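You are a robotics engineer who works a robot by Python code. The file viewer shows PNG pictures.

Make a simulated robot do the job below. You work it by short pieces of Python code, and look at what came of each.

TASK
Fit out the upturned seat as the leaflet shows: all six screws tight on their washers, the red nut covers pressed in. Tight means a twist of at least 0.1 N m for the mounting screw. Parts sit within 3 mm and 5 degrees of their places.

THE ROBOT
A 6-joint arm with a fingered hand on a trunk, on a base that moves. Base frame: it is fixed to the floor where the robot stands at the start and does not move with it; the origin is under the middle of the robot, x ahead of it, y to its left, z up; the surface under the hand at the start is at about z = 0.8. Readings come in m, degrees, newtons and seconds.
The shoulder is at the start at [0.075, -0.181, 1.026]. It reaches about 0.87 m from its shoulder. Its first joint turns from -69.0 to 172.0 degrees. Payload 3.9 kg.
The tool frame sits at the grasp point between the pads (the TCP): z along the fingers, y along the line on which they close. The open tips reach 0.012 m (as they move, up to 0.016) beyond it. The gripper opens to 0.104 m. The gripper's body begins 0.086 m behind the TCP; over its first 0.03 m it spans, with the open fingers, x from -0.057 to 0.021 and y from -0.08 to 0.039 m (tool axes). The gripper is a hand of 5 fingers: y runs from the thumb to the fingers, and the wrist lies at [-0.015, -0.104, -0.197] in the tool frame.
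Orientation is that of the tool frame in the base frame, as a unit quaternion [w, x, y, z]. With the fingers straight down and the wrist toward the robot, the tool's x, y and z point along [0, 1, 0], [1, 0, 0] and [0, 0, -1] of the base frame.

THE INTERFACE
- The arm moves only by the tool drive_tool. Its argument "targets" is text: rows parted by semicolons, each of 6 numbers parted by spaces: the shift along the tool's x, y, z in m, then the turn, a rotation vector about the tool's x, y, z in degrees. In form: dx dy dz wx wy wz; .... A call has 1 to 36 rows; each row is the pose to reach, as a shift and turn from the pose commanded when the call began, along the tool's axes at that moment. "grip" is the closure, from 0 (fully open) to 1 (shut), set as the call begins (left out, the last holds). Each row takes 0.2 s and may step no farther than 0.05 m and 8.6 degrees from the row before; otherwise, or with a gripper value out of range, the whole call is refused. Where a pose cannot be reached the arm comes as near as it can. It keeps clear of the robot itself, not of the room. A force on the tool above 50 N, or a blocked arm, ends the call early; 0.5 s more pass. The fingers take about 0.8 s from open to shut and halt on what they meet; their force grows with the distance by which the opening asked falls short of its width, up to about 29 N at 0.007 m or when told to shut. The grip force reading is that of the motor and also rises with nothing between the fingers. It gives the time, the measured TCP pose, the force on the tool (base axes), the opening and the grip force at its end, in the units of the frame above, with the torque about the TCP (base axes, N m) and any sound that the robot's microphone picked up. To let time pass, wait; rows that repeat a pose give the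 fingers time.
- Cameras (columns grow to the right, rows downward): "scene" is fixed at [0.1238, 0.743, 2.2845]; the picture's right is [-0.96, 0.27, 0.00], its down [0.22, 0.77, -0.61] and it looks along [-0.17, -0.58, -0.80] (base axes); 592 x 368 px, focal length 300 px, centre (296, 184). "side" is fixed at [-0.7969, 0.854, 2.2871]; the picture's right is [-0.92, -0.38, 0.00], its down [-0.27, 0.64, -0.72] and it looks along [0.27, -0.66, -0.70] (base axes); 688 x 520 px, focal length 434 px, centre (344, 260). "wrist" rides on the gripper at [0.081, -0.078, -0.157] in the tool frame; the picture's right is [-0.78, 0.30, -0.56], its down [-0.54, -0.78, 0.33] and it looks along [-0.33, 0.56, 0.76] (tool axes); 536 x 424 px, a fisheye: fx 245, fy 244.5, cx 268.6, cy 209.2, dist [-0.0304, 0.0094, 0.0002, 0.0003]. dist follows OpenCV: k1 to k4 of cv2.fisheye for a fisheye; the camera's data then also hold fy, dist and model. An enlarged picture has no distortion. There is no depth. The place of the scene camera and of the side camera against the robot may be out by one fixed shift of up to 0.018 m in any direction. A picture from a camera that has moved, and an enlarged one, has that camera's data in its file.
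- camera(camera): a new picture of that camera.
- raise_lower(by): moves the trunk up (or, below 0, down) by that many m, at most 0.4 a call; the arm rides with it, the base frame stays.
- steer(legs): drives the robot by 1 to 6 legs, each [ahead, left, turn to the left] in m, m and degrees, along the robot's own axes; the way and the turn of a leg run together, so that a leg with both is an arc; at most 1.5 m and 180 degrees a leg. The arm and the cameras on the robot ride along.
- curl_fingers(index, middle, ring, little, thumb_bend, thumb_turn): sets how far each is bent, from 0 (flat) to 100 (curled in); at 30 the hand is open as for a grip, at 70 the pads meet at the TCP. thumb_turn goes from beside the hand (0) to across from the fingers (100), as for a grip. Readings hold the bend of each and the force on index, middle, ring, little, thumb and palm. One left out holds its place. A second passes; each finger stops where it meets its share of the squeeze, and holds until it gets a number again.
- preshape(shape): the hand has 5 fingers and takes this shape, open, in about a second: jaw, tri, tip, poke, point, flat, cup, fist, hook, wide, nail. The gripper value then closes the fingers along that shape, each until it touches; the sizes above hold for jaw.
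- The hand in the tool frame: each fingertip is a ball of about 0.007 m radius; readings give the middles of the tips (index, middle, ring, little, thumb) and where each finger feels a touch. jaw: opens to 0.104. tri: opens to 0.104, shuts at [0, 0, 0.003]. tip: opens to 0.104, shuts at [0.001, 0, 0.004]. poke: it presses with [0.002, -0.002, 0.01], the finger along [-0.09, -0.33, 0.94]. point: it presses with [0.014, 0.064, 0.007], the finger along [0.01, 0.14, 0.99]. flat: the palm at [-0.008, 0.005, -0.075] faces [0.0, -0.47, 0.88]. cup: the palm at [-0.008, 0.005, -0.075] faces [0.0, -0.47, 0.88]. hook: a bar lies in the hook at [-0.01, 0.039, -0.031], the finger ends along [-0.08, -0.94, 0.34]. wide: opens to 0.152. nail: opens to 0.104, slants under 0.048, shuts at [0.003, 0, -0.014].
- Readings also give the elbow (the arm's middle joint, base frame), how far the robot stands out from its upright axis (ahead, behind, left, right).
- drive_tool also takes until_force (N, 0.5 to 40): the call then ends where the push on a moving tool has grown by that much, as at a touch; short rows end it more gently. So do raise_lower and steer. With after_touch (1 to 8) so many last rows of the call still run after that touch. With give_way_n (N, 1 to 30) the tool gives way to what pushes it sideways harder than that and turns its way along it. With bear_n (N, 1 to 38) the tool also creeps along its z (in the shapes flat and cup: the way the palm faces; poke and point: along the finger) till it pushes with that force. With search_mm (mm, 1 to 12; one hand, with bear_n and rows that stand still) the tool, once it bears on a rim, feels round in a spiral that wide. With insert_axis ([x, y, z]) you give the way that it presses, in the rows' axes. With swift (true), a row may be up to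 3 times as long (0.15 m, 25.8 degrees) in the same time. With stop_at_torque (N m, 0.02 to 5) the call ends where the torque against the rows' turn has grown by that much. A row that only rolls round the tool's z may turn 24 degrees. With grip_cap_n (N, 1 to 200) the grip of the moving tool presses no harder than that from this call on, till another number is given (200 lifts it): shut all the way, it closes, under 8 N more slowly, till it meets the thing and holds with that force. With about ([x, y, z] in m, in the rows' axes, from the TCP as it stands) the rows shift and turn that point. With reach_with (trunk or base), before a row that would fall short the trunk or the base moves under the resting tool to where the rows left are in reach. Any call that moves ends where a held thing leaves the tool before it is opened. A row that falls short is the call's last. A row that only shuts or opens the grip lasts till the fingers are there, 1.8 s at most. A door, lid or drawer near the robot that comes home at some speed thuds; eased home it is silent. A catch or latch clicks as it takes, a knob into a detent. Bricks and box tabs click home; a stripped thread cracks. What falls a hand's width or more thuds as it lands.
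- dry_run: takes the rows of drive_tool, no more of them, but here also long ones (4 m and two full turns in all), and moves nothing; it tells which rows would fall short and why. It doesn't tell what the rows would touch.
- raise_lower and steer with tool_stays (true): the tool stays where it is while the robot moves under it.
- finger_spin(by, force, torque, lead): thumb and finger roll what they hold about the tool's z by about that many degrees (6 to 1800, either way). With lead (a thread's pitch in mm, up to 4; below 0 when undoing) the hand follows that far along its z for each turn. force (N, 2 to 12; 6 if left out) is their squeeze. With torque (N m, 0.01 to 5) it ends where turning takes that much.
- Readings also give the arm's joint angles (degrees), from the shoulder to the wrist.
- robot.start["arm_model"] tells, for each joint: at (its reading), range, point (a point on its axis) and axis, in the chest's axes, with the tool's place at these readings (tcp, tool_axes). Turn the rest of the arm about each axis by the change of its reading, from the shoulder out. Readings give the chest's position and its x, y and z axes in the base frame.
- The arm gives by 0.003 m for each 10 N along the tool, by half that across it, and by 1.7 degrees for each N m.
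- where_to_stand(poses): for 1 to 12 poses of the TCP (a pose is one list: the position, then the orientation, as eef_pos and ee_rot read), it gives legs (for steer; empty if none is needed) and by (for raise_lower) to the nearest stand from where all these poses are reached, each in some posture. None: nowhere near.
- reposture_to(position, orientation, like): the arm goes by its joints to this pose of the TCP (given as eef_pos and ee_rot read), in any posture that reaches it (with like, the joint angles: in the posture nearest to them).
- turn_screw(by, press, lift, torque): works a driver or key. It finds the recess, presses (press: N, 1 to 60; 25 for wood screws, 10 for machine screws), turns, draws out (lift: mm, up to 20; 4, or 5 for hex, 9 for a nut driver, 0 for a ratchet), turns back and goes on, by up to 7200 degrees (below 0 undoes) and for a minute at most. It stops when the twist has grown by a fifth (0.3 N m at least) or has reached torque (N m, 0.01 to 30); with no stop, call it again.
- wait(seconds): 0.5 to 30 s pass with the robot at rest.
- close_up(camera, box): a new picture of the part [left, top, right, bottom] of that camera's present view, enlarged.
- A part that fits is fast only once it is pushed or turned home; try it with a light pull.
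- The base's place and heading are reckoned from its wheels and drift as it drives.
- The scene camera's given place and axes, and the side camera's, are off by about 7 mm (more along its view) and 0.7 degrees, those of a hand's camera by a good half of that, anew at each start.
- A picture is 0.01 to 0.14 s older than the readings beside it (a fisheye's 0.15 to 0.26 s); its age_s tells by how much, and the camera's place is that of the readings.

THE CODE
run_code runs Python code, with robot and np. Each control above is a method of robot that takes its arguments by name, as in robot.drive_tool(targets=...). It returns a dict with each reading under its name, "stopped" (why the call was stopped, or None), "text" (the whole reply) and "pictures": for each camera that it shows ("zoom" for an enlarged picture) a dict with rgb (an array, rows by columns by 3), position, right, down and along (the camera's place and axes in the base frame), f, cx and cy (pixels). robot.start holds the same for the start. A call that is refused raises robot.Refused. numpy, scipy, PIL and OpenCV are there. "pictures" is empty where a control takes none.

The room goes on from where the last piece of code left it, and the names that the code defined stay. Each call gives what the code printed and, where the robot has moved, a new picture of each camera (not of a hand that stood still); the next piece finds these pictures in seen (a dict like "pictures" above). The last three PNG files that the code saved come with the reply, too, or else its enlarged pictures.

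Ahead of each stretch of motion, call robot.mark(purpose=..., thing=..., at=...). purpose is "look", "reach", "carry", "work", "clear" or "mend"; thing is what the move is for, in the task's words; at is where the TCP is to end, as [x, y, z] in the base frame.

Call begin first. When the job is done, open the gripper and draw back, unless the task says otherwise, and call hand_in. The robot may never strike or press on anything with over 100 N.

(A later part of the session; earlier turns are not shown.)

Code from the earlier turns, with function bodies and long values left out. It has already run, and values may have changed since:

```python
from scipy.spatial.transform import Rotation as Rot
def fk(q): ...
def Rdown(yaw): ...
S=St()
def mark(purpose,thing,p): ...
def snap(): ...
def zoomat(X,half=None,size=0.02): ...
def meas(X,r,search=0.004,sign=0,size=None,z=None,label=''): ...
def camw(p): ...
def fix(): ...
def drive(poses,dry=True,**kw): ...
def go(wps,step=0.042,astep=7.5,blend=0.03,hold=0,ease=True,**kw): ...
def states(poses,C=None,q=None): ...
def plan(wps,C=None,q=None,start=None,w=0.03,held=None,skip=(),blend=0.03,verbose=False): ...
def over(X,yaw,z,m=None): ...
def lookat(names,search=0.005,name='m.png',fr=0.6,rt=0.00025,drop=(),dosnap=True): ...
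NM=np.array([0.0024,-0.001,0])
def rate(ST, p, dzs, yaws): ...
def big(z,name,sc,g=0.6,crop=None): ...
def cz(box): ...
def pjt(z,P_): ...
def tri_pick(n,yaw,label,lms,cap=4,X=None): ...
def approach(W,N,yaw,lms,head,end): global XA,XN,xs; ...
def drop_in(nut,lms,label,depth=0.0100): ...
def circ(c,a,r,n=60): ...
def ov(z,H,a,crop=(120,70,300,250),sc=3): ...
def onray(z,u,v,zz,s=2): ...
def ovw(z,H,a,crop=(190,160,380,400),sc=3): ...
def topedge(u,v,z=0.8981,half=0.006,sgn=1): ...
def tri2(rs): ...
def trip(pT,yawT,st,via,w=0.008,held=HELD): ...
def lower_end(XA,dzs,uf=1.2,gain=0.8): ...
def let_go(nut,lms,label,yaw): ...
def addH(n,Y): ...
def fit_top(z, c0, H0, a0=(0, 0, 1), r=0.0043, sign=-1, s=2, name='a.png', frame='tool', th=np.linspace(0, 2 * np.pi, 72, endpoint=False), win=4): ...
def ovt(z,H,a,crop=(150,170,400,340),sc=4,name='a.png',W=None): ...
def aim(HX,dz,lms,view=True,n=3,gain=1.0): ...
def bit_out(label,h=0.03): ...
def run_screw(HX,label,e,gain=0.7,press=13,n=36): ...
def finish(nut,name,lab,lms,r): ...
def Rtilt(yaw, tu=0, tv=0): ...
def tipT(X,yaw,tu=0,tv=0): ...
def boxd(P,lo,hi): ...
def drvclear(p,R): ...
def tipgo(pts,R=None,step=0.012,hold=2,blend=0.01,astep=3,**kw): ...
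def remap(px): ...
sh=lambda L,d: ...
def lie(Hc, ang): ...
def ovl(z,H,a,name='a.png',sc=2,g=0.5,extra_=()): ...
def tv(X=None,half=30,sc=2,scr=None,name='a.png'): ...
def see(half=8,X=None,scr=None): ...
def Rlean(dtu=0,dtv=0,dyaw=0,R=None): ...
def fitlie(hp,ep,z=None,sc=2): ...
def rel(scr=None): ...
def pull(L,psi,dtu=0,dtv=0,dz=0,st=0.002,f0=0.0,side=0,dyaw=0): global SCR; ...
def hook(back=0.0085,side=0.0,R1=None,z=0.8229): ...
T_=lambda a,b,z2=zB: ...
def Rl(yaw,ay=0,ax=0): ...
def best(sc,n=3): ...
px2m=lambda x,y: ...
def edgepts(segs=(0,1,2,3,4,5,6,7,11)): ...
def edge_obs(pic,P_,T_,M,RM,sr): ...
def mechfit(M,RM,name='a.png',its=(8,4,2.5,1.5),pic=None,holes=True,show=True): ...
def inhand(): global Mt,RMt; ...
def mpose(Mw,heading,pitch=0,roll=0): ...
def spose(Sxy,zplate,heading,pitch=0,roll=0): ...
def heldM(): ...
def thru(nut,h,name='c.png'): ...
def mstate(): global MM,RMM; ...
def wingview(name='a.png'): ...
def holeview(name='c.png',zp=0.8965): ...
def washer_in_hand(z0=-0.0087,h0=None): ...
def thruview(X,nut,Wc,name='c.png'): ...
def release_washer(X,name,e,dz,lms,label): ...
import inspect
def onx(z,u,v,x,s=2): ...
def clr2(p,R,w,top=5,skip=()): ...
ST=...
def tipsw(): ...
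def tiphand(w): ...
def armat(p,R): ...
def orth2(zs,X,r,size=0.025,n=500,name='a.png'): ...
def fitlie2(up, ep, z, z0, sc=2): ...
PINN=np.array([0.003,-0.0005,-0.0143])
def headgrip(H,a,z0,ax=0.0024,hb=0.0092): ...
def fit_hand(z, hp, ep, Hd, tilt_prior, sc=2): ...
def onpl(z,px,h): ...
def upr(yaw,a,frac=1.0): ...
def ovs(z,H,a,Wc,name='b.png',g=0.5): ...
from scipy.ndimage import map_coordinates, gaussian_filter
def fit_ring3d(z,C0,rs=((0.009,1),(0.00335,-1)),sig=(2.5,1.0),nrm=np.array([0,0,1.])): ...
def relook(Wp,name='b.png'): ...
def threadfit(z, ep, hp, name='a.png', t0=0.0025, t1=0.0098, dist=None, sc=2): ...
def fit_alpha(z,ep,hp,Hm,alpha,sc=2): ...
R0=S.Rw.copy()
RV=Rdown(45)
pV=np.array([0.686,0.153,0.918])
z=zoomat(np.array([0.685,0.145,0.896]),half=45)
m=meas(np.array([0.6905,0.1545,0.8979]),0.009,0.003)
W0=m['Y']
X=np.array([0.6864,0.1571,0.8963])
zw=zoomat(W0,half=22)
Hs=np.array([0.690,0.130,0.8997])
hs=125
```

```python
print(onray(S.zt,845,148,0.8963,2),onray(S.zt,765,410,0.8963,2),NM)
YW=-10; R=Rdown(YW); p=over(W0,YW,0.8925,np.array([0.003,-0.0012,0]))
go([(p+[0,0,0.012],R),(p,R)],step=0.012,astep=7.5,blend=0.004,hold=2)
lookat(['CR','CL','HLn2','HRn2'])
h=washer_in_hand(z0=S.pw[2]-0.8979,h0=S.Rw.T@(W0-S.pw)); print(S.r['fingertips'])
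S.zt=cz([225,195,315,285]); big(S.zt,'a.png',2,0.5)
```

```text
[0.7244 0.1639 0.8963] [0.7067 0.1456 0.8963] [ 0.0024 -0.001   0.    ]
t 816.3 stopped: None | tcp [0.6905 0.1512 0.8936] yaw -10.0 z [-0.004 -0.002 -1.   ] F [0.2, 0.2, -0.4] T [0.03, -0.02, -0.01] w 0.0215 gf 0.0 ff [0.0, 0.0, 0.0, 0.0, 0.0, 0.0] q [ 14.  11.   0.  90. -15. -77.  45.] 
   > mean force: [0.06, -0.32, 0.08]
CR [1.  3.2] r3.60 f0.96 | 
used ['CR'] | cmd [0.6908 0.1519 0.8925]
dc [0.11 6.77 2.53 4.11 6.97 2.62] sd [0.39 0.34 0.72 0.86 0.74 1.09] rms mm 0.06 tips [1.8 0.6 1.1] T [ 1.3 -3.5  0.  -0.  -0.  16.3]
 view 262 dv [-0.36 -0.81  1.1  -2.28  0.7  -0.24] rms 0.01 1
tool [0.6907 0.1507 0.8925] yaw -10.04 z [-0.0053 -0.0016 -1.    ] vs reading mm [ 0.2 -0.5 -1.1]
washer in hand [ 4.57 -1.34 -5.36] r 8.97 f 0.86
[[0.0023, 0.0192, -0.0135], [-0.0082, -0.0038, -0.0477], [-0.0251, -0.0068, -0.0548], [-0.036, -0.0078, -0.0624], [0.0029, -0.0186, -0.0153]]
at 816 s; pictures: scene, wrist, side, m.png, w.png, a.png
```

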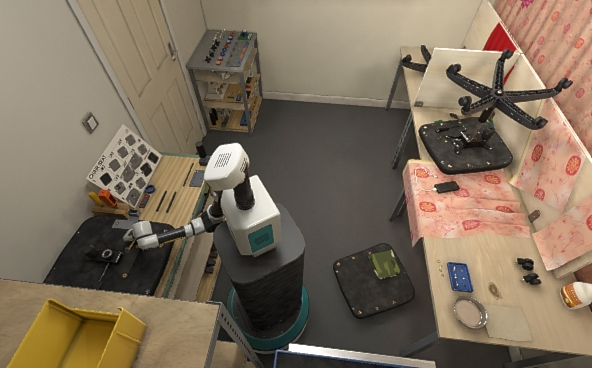

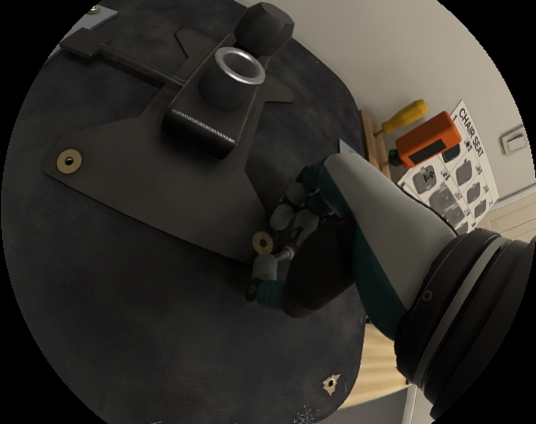

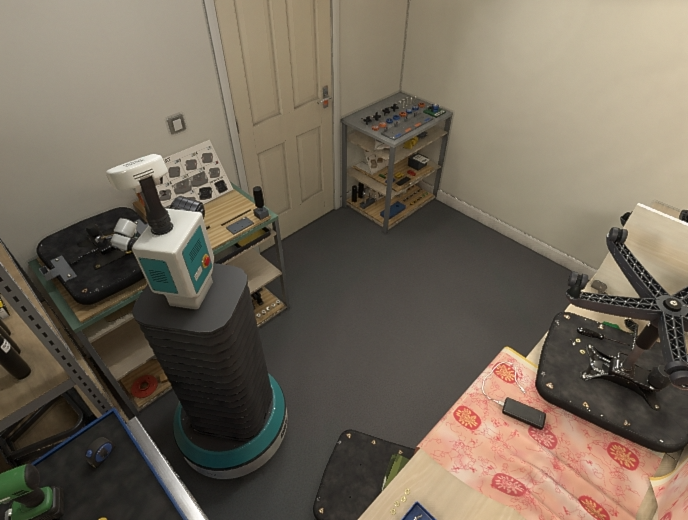

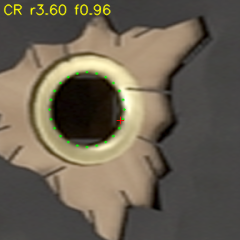

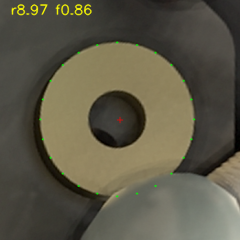

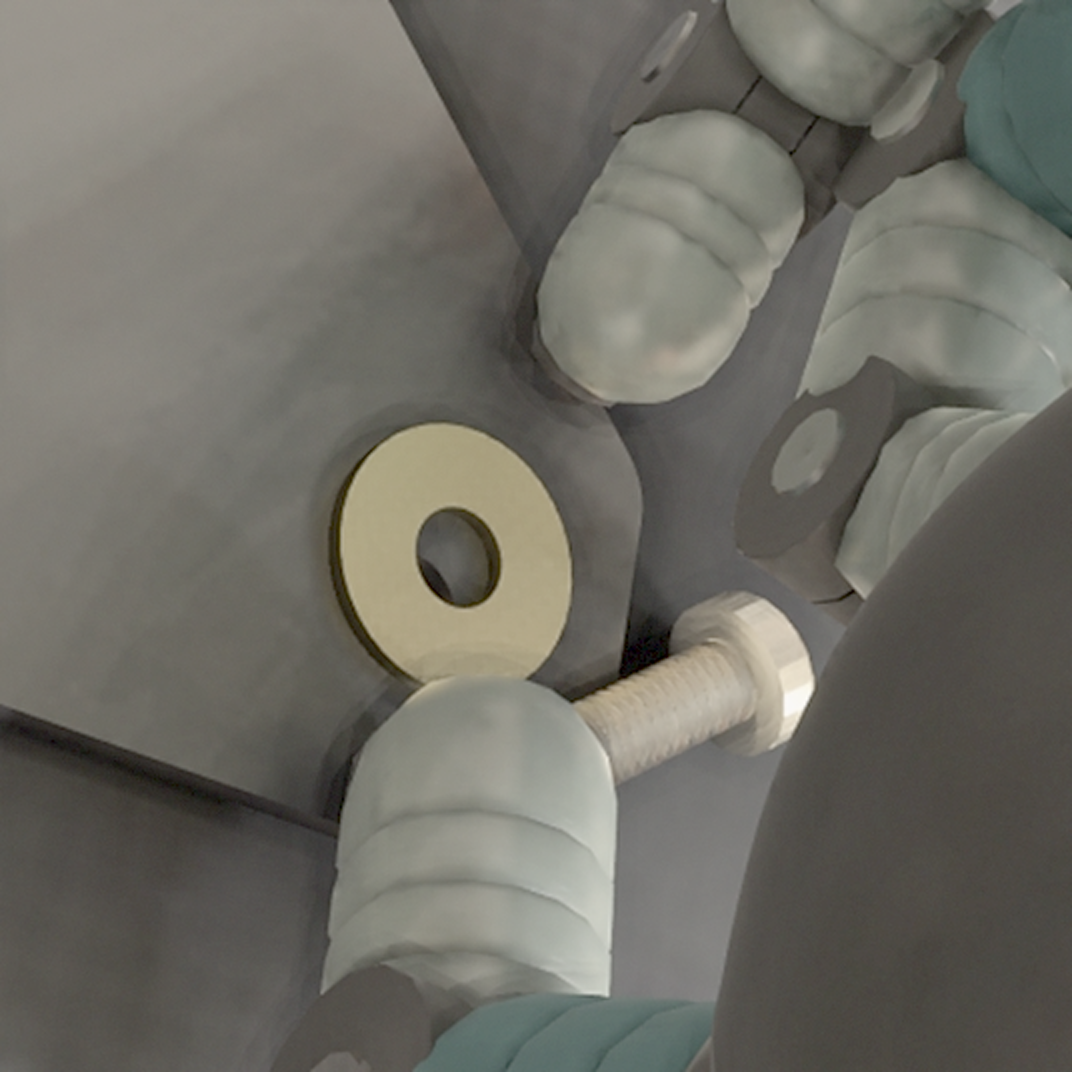

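```python
ZP=0.8963
Wn=S.pw+S.Rw@h; HOLE=np.r_[Wn[:2]+[-0.00395,0.00247],ZP]; print('washer',Wn,'hole',HOLE)
EDG=[(onray(S.zt,*a,ZP,2),onray(S.zt,*b,ZP,2)) for a,b in(((10,708),(260,797)),((395,5),(500,205)))]
def edgeoff(z,A,B,rng=0.003):
    o,Rc=camw(z); t=(B-A)/np.linalg.norm(B-A); n=np.array([-t[1],t[0],0]); n*=np.sign(n@(A-HOLE)); s=np.arange(-rng,rng,0.00002)
    P=A+np.linspace(0,1,60)[:,None,None]*(B-A)+s[None,:,None]*n; c=(P-o)@Rc; g=z['rgb'].astype('f4').mean(2)
    pr=map_coordinates(g,[z['cy']+z['f']*c[...,1]/c[...,2],z['cx']+z['f']*c[...,0]/c[...,2]],order=1,cval=np.nan); pr=np.nanmedian(pr,0); d=np.gradient(gaussian_filter(pr,4)); k=np.nanargmin(d); return s[k],n,d[k]
for i,(A,B) in enumerate(EDG):
    for _ in range(2):
        s1,n,d=edgeoff(S.zt,A,A+(B-A)*0.4,0.0012); s2,n,d=edgeoff(S.zt,A+(B-A)*0.6,B,0.0012); A,B=A+n*(s1-(s2-s1)/3),B+n*(s2+(s2-s1)/3)
    EDG[i]=(A,B); print(A,B,edgeoff(S.zt,A,B),'dist from hole',n@(A-HOLE))
def plateoff(z):
    r=[edgeoff(z,A,B) for A,B in EDG]; d=np.linalg.solve(np.array([x[1][:2] for x in r]),[x[0] for x in r]); print('plate seen shifted by',(d*1000).round(2),'edge strength',[round(x[2],2) for x in r]); return np.r_[d,0]
thruview(HOLE,'MR_near',Wn)
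```

```text
washer [0.6902 0.1554 0.8979] hole [0.6863 0.1579 0.8963]
[0.6716 0.1824 0.8963] [0.6715 0.1653 0.8963] (np.float64(7.806255641895632e-18), array([-1.    ,  0.0075, -0.    ]), np.float32(-2.440154)) dist from hole 0.01486944564392071
[0.728  0.1677 0.8963] [0.7168 0.1564 0.8963] (np.float64(7.806255641895632e-18), array([ 0.7096, -0.7046,  0.    ]), np.float32(-3.0165386)) dist from hole 0.02268364483780831
px/mm 36.36363636363637 cam [-0.062  0.083  0.149]
at 816 s; pictures: c.png
```

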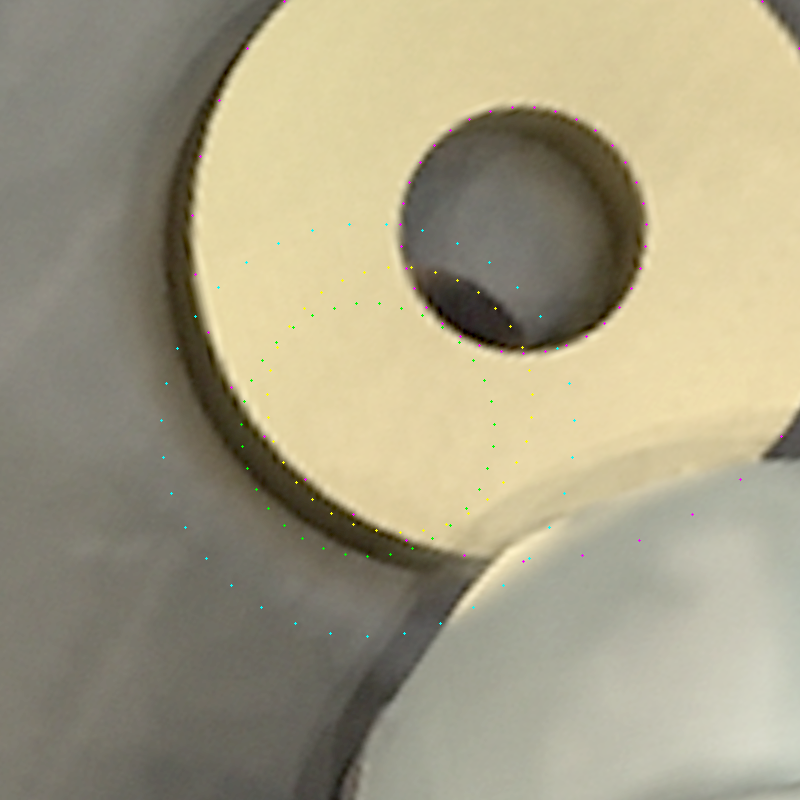

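```python
R0=S.Rw.copy(); p=S.pw+R0[:,0]*0.0012; p[2]=0.8898
drive([(p+[0,0,0.001],R0),(p,R0),(p,R0)],dry=False)
r=drive([(p,R0)]*2,dry=False,grip=1.0,grip_cap_n=4); print(r['fingertips'])
def wlook(hp=np.array([0.003,-0.002,-0.0082])):
    snap(); fix(); z=cz([215,185,315,285]); d=plateoff(z); Wg=S.pw+S.Rw@hp; Wg[2]=0.8979
    m=meas(Wg,0.009,0.003); e=m['Y']-(HOLE+d); print('washer-hole',(e[:2]*1000).round(2),'r %.2f f %.2f'%(m['r']*1000,m['fr'])); thruview(HOLE+d,'MR_near',m['Y']); return e
e=wlook()
```

```text
t 817.0 stopped: None | tcp [0.6896 0.1523 0.8914] yaw -10.0 z [-0.007 -0.002 -1.   ] F [-0.5, -0.6, -0.2] T [0.01, -0.02, -0.02] w 0.0215 gf 0.1 ff [0.1, 0.0, 0.0, 0.0, 0.0, 0.0] q [ 14.  11.   0.  90. -15. -77.  45.] 
t 818.5 stopped: None | tcp [0.6895 0.1521 0.8914] yaw -10.0 z [-0.007 -0.002 -1.   ] F [-0.3, 1.2, 0.6] T [-0.01, 0.01, 0.01] w 0.0099 gf 3.6 ff [4.4, 0.0, 0.0, 0.1, 4.6, 0.0] q [ 14.  11.   0.  90. -15. -77.  45.] 
   > mean force: [0.03, 0.1, 0.22]
   > touch: [[0.0037, 0.0067, -0.0067], -, -, -, [0.0017, -0.0102, -0.0073]]
[[0.0029, 0.0116, -0.0131], [-0.0089, -0.0034, -0.0541], [-0.0248, -0.007, -0.0606], [-0.0368, -0.0076, -0.0678], [0.0036, -0.015, -0.0152]]
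tool [0.6914 0.1521 0.8907] yaw -9.90 z [-0.0054 -0.0004 -1.    ] vs reading mm [ 1.9 -0.1 -0.7]
plate seen shifted by [ 0.64 -0.32] edge strength [np.float32(-2.38), np.float32(-2.77)]
washer-hole [ 3.69 -1.33] r 9.05 f 0.62
px/mm 36.36363636363637 cam [-0.062  0.084  0.148]
at 819 s; pictures: scene, wrist, side, c.png
```

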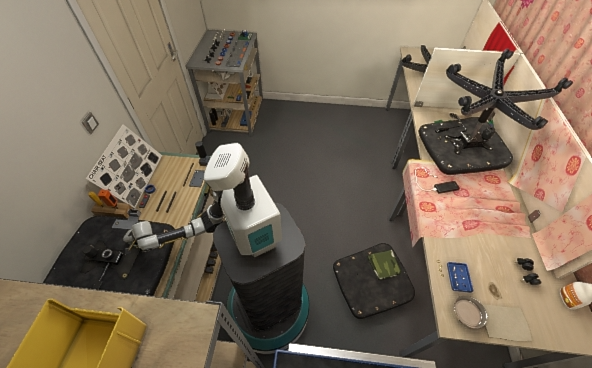

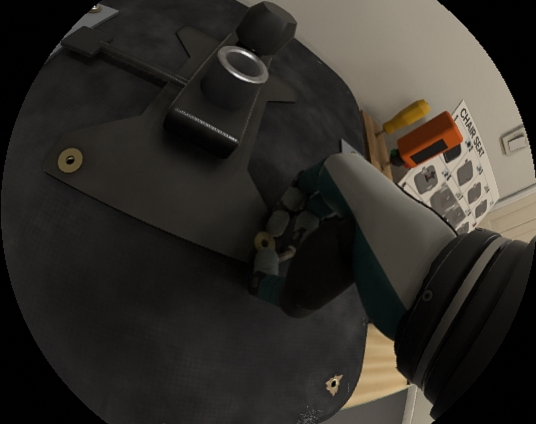

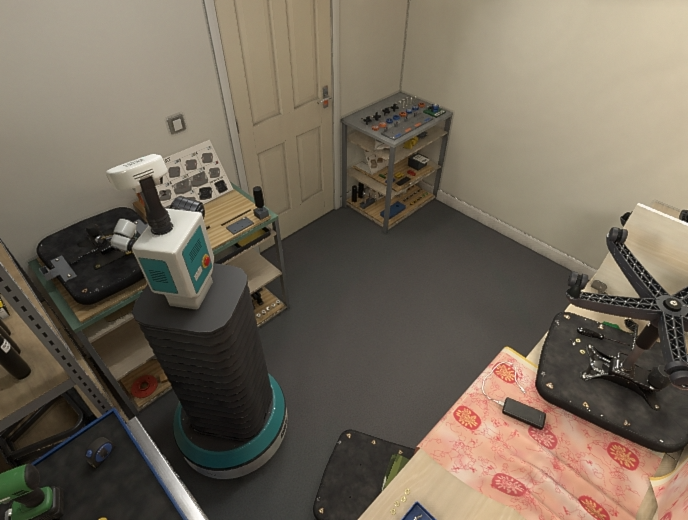

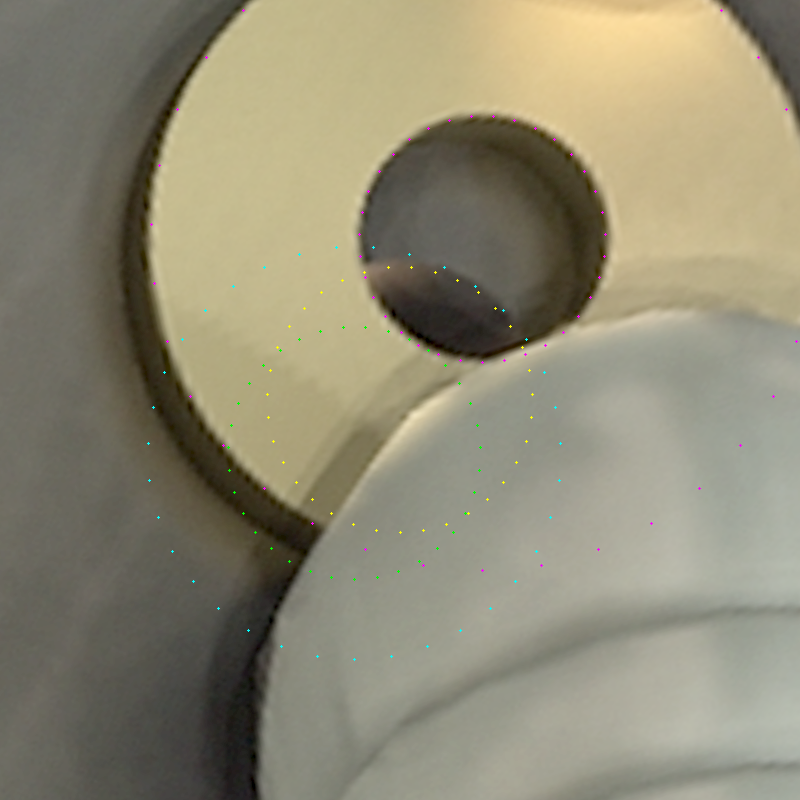

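```python
HOLE[0]+=0.0001
R0=S.Rw.copy(); p0=S.pw.copy(); d=np.array([-0.0030,0.0011,0])
drive([(p0+d*t,R0) for t in(0.4,0.8,1,1)],dry=False)
e=wlook()
```

```text
t 819.4 stopped: None | tcp [0.6873 0.1528 0.8912] yaw -9.9 z [-0.005 -0.003 -1.   ] F [-0.4, 0.3, 1.0] T [0.0, 0.03, 0.01] w 0.0099 gf 3.9 ff [5.1, 0.0, 0.0, 0.0, 5.1, 0.1] q [ 14.  10.   0.  90. -16. -77.  45.] 
   > touch: [[0.0035, 0.0074, -0.0071], -, -, -, [0.0026, -0.01, -0.0069]]
tool [0.6877 0.1531 0.8905] yaw -10.06 z [-0.0039 -0.0017 -1.    ] vs reading mm [ 0.3  0.2 -0.7]
plate seen shifted by [-0.59 -0.85] edge strength [np.float32(-2.33), np.float32(-3.1)]
washer-hole [1.28 0.18] r 8.95 f 0.62
px/mm 36.36363636363637 cam [-0.065  0.086  0.147]
at 819 s; pictures: scene, wrist, side, c.png
```

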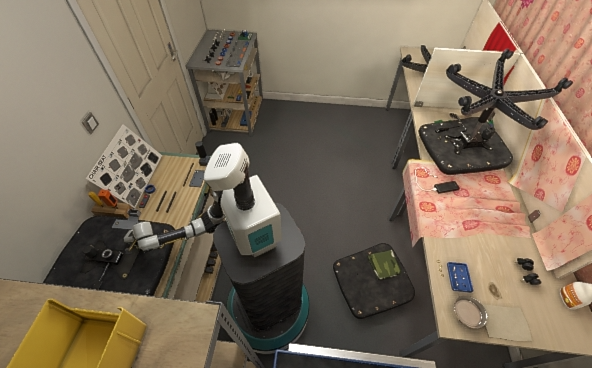

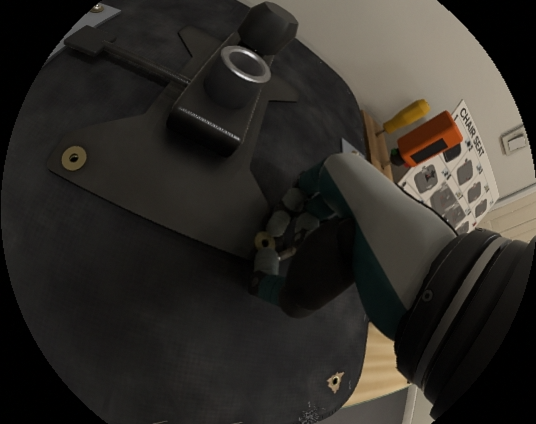

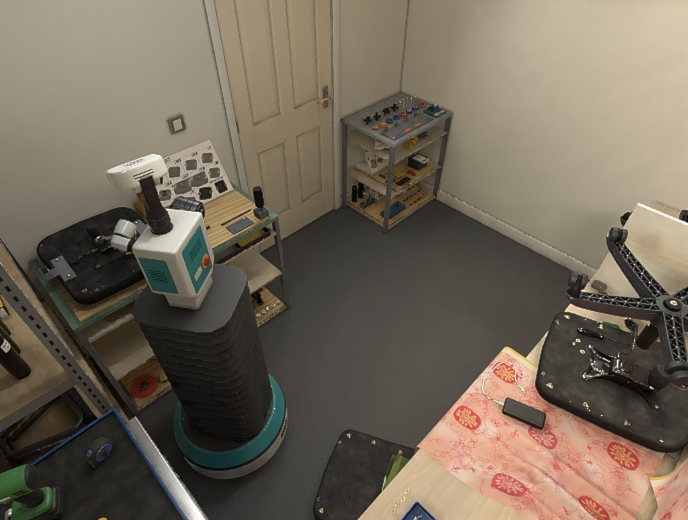

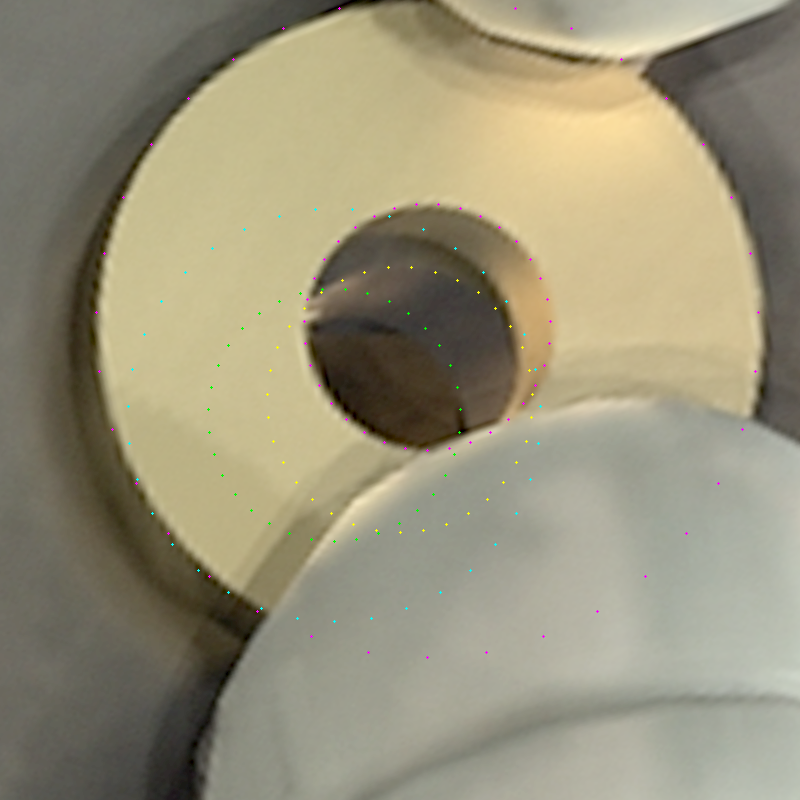

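```python
R0=S.Rw.copy(); p0=S.pw.copy(); d=np.array([-0.0012,-0.0001,0])
drive([(p0+d*t,R0) for t in(0.6,1,1)],dry=False)
e=wlook()
```

```text
t 820.1 stopped: None | tcp [0.6854 0.1533 0.892 ] yaw -9.9 z [-0.005 -0.003 -1.   ] F [0.3, -0.5, 0.7] T [0.03, 0.01, 0.0] w 0.01 gf 3.7 ff [5.7, 0.0, 0.1, 0.0, 4.8, 0.0] q [ 14.  10.   0.  90. -16. -77.  45.] 
   > touch: [[0.0029, 0.0069, -0.0066], -, -, -, [0.0022, -0.0098, -0.0069]]
tool [0.6865 0.155  0.8899] yaw -10.02 z [-0.0027 -0.0004 -1.    ] vs reading mm [ 1.1  1.7 -2.1]
plate seen shifted by [-0.85  0.99] edge strength [np.float32(-2.44), np.float32(-3.17)]
washer-hole [0.17 0.58] r 8.93 f 0.62
px/mm 36.36363636363637 cam [-0.066  0.086  0.147]
at 820 s; pictures: scene, wrist, side, c.png
```

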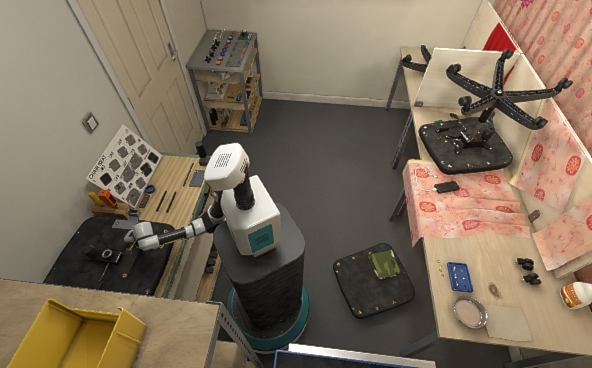

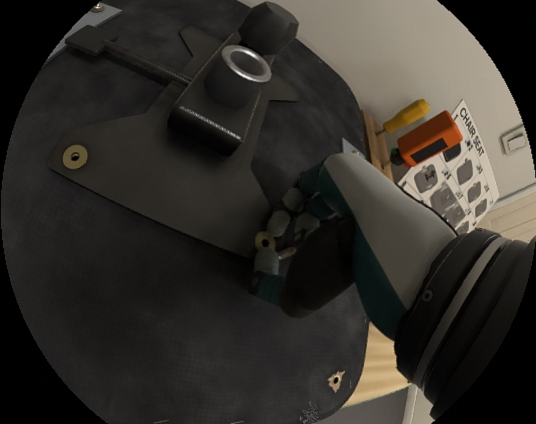

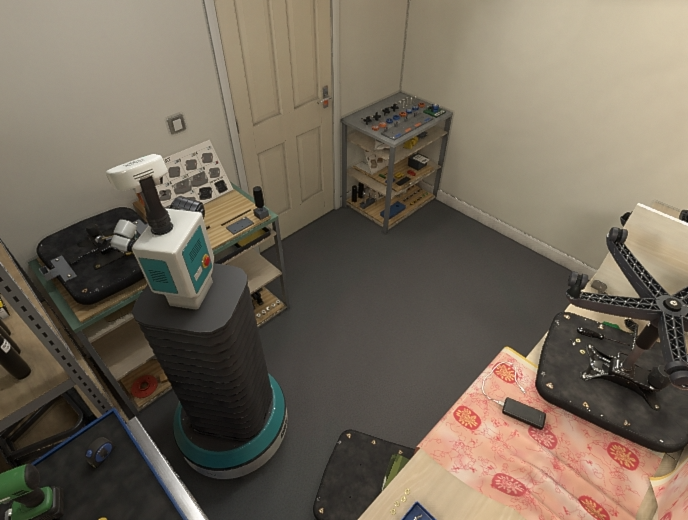

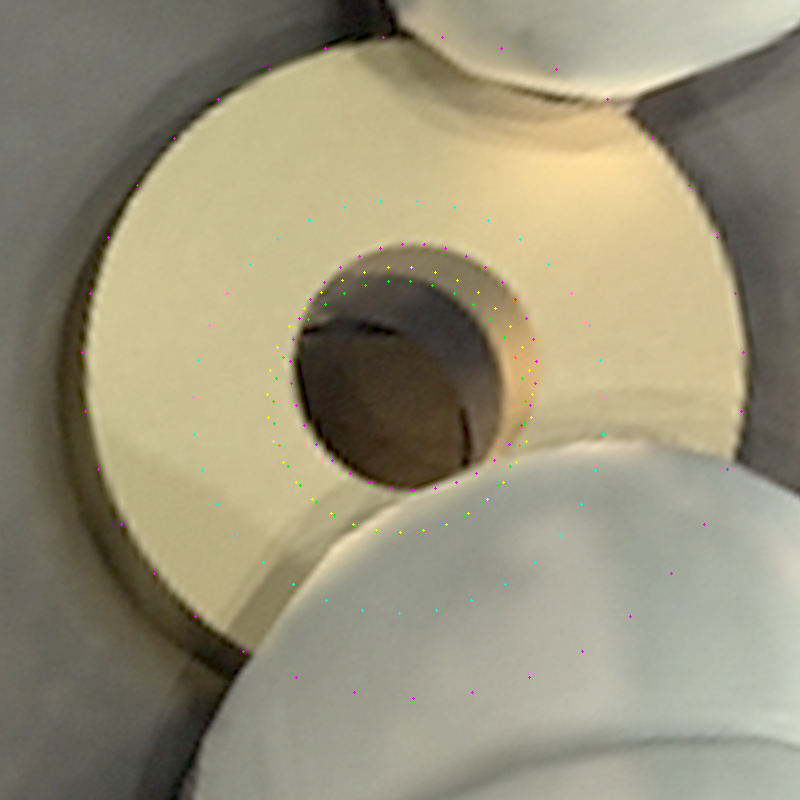

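```python
R0=S.Rw.copy(); p0=S.pw.copy(); d=np.array([-0.0001,-0.0003,0])
drive([(p0+d,R0)]*2,dry=False)
e=wlook()
```

```text
t 820.6 stopped: None | tcp [0.6854 0.1533 0.892 ] yaw -9.9 z [-0.006 -0.001 -1.   ] F [0.6, -0.1, 2.2] T [0.03, -0.02, 0.01] w 0.01 gf 3.9 ff [5.8, 0.0, 0.0, 0.1, 4.9, 0.1] q [ 14.  10.   0.  90. -16. -77.  45.] 
   > touch: [[0.003, 0.0079, -0.0067], -, -, -, [0.0025, -0.0096, -0.0077]]
tool [0.6865 0.1549 0.8899] yaw -10.02 z [-0.0029 -0.0002 -1.    ] vs reading mm [ 1.1  1.6 -2.2]
plate seen shifted by [-0.65  0.93] edge strength [np.float32(-2.23), np.float32(-3.08)]
washer-hole [-0.01  0.6 ] r 8.93 f 0.62
px/mm 36.36363636363637 cam [-0.066  0.086  0.147]
at 821 s; pictures: scene, wrist, side, c.png
```

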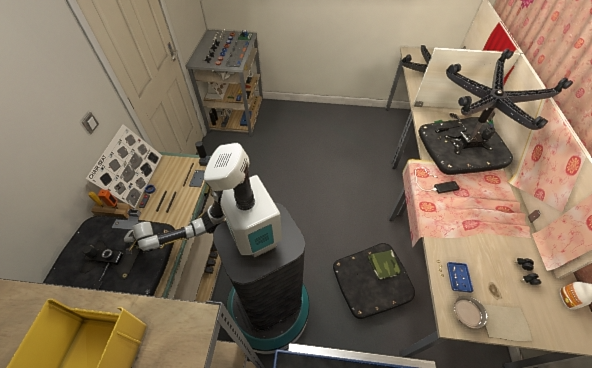

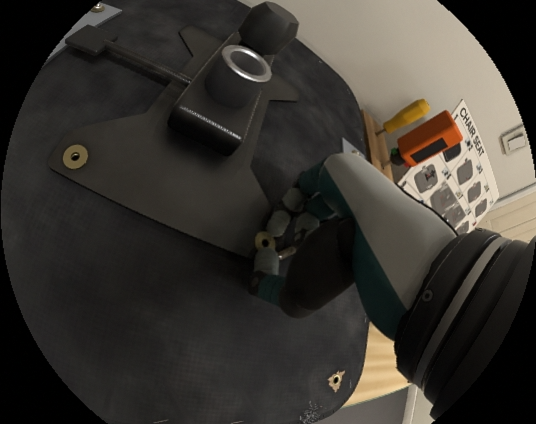

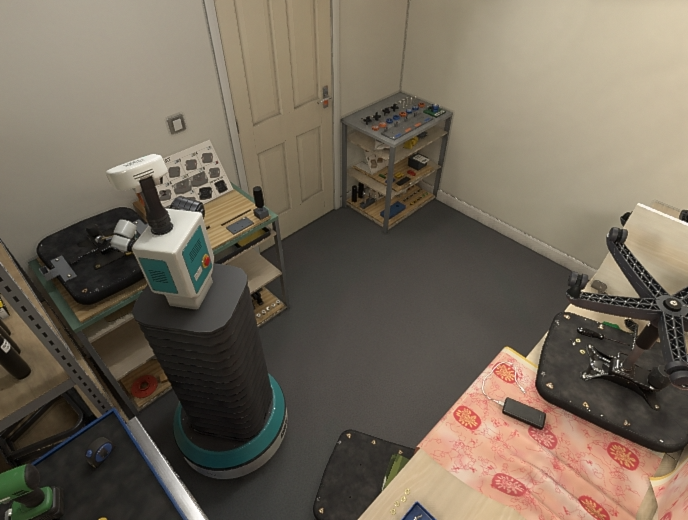

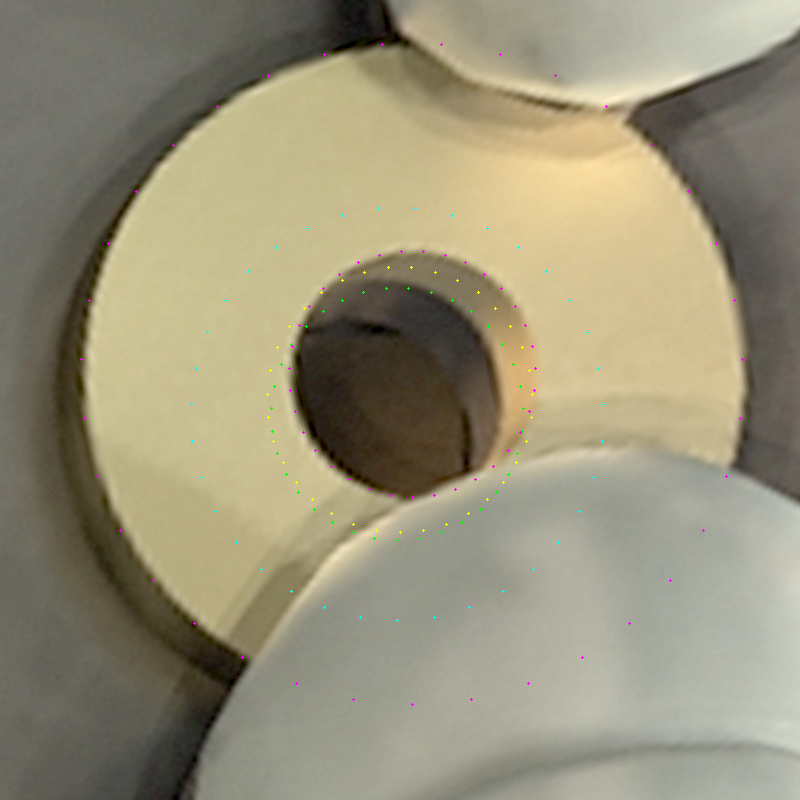

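```python
R0=S.Rw.copy(); p0=S.pw.copy(); d=np.array([0.0,-0.0005,0.0003])
drive([(p0+d,R0)]*2,dry=False)
e=wlook()
```

```text
t 821.1 stopped: None | tcp [0.6852 0.1529 0.8921] yaw -9.9 z [-0.005 -0.003 -1.   ] F [-0.2, 0.4, 0.1] T [-0.02, 0.0, 0.0] w 0.0099 gf 3.8 ff [4.0, 0.0, 0.0, 0.0, 4.1, 0.1] q [ 14.  10.   0.  90. -16. -77.  45.] 
   > touch: [[-0.0001, 0.0067, -0.0073], -, -, -, [0.0006, -0.0105, -0.0073]]
tool [0.6864 0.1545 0.89  ] yaw -10.02 z [-0.0043 -0.0003 -1.    ] vs reading mm [ 1.2  1.6 -2.1]
plate seen shifted by [-0.76  0.46] edge strength [np.float32(-2.33), np.float32(-3.18)]
washer-hole [-0.06  0.54] r 8.95 f 0.62
px/mm 36.36363636363637 cam [-0.066  0.086  0.147]
at 821 s; pictures: scene, wrist, side, c.png
```

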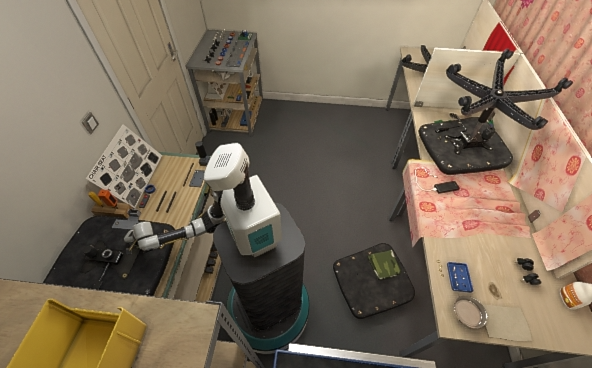

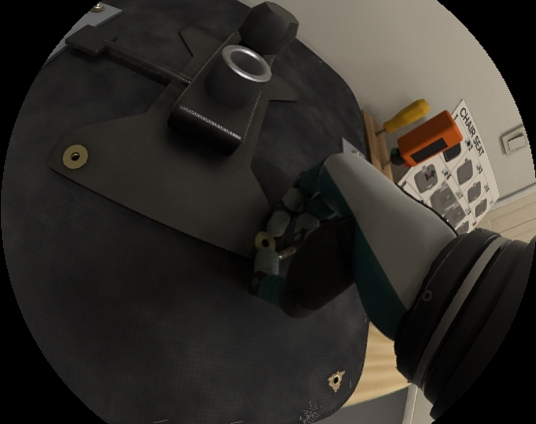

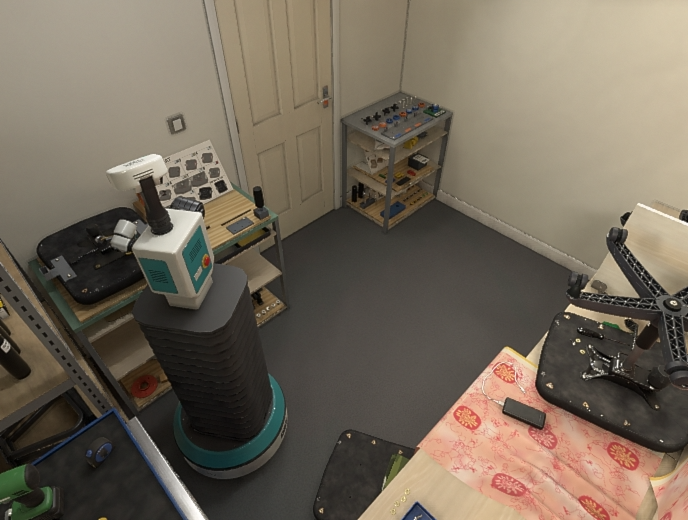

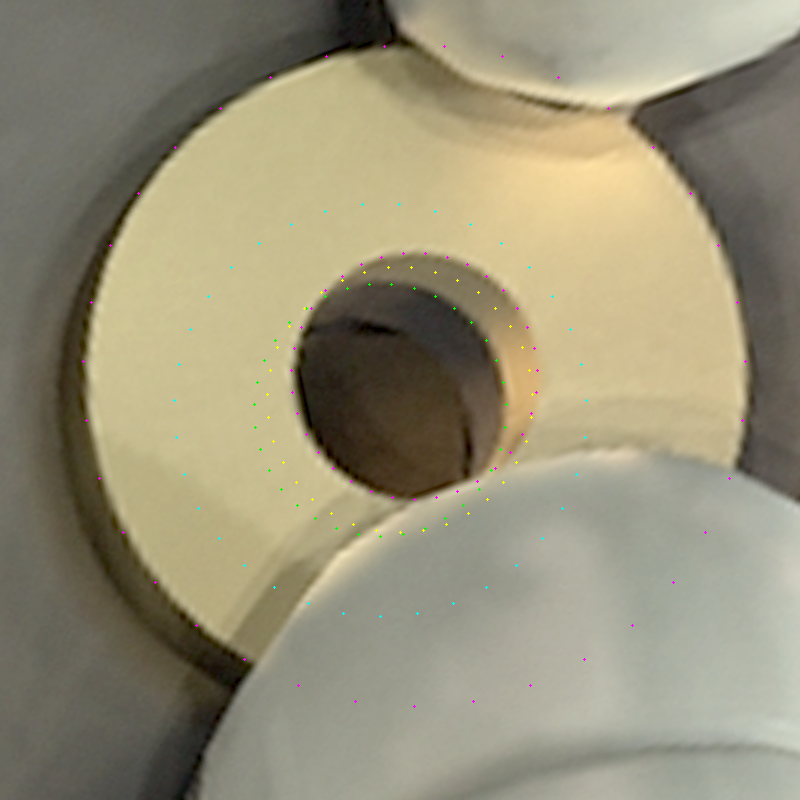

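```python
R0=S.Rw.copy(); p0=S.pw.copy(); d=np.array([0.0,-0.0006,0.0001])
drive([(p0+d,R0)]*2,dry=False)
e=wlook()
```

```text
t 821.8 stopped: None | tcp [0.6859 0.1537 0.8918] yaw -9.9 z [-0.005 -0.003 -1.   ] F [-0.2, -0.6, -0.3] T [0.02, 0.01, -0.03] w 0.0099 gf 4.4 ff [3.8, 0.0, 0.0, 0.1, 3.8, 0.1] q [ 13.  10.   0.  90. -16. -77.  45.] 
   > touch: [[0.0002, 0.0069, -0.0073], -, -, -, [0.0004, -0.0097, -0.0068]]
tool [0.687  0.1521 0.8904] yaw -9.96 z [-0.0056 -0.0009 -1.    ] vs reading mm [ 1.1 -1.7 -1.5]
plate seen shifted by [ 0.07 -1.03] edge strength [np.float32(-2.36), np.float32(-3.2)]
washer-hole [-0.37 -0.76] r 8.97 f 0.62
px/mm 36.36363636363637 cam [-0.066  0.085  0.147]
at 822 s; pictures: scene, wrist, side, c.png
```

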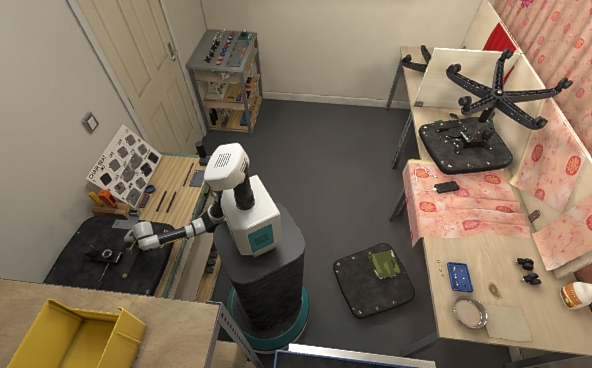

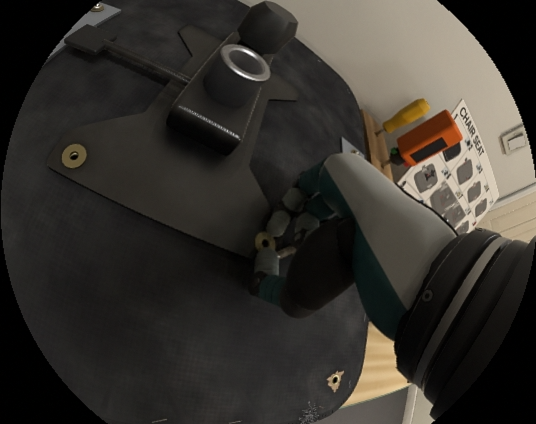

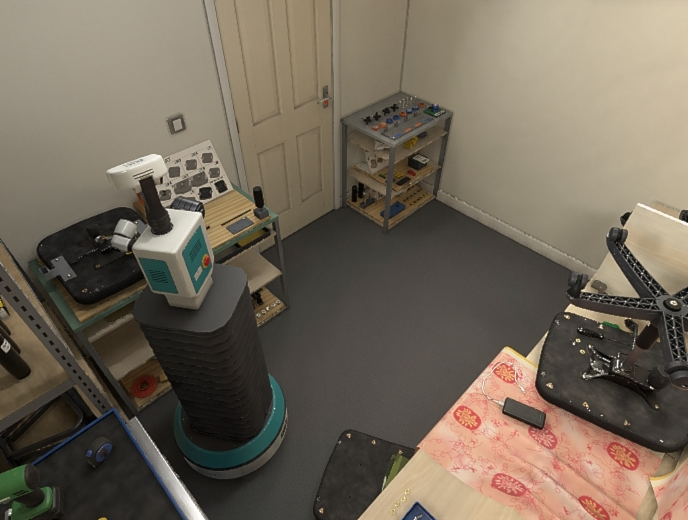

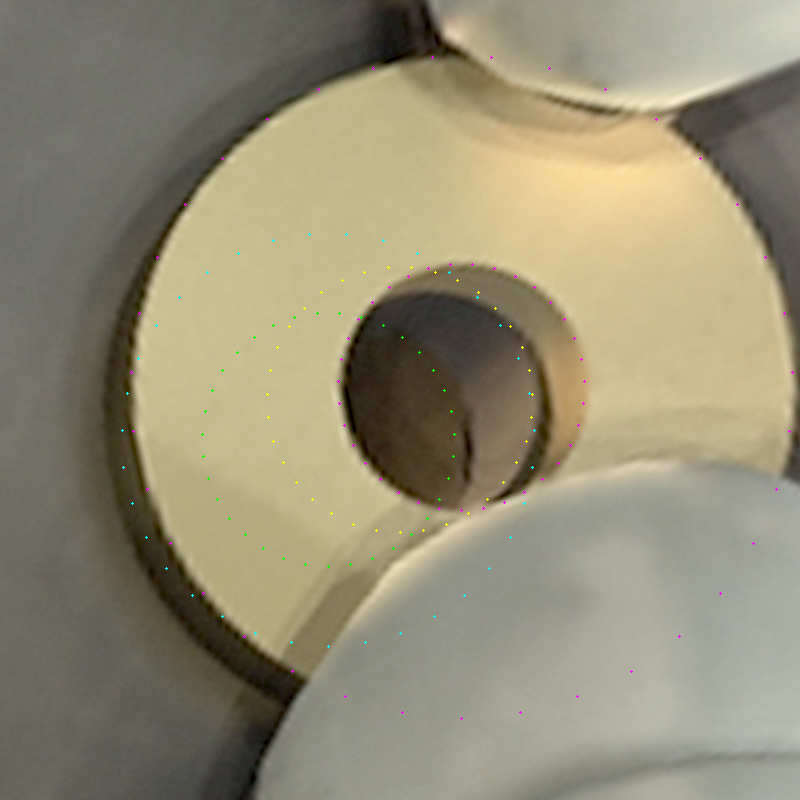

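```python
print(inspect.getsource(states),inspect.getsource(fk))
def jaxes():
    st=states([(S.pw,S.Rw)],None,None)[0]; q=st[2]; Cp,CR=st[3]; x,R,ps,ax=fk(q); return q,Cp+ps@CR.T,ax@CR.T
q,ps_,ax_=jaxes(); Wp=S.pw+S.Rw@np.array([0.002,-0.002,-0.008]); print(q)
for i in range(len(ps_)): print(i,ax_[i].round(2),'mm/deg',(np.cross(ax_[i],Wp-ps_[i])*np.pi/180*1000).round(2))
```

```text
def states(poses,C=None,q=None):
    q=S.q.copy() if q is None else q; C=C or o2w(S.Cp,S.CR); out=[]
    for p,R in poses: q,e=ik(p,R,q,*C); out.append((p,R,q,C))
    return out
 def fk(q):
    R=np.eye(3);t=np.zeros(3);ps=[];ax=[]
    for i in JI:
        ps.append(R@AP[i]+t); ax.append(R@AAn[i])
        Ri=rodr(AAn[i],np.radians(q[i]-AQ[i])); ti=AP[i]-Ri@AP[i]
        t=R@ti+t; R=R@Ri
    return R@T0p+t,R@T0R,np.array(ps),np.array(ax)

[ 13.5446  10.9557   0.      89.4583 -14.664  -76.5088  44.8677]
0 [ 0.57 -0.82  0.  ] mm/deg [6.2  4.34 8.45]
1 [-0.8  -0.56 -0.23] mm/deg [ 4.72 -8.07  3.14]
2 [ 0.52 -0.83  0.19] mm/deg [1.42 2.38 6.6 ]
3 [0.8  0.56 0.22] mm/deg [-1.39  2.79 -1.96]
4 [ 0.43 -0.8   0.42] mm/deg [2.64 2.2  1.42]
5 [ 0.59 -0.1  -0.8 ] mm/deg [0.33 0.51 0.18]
at 822 s; pictures: none, as the robot has not moved
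```

```python
def jturn(dq,rows=2,**kw):
    q,ps_,ax_=jaxes(); p,R=S.pw.copy(),S.Rw.copy()
    for i,d in dq.items(): A=Rot.from_rotvec(ax_[i]*np.radians(d)).as_matrix(); p=ps_[i]+A@(p-ps_[i]); R=A@R
    return drive([(p,R)]*rows,dry=False,**kw)
jturn({5:1.3})
e=wlook()
```

```text
t 822.4 stopped: None | tcp [0.686  0.1541 0.8917] yaw -11.0 z [ 0.001  0.007 -1.   ] F [0.5, 0.0, 1.6] T [0.01, 0.02, -0.01] w 0.0099 gf 3.7 ff [4.2, 0.0, 0.1, 0.0, 4.0, 0.1] q [ 13.  10.   0.  90. -16. -77.  46.] 
   > touch: [[0.0002, 0.0077, -0.0068], -, -, -, [0.001, -0.0098, -0.0068]]
tool [0.6871 0.1526 0.8903] yaw -10.93 z [ 0.0025  0.0091 -1.    ] vs reading mm [ 1.1 -1.6 -1.4]
plate seen shifted by [ 0.11 -0.82] edge strength [np.float32(-2.16), np.float32(-3.43)]
washer-hole [-0.31 -0.52] r 8.95 f 0.65
px/mm 36.36363636363637 cam [-0.066  0.085  0.148]
at 822 s; pictures: scene, wrist, side, c.png
```

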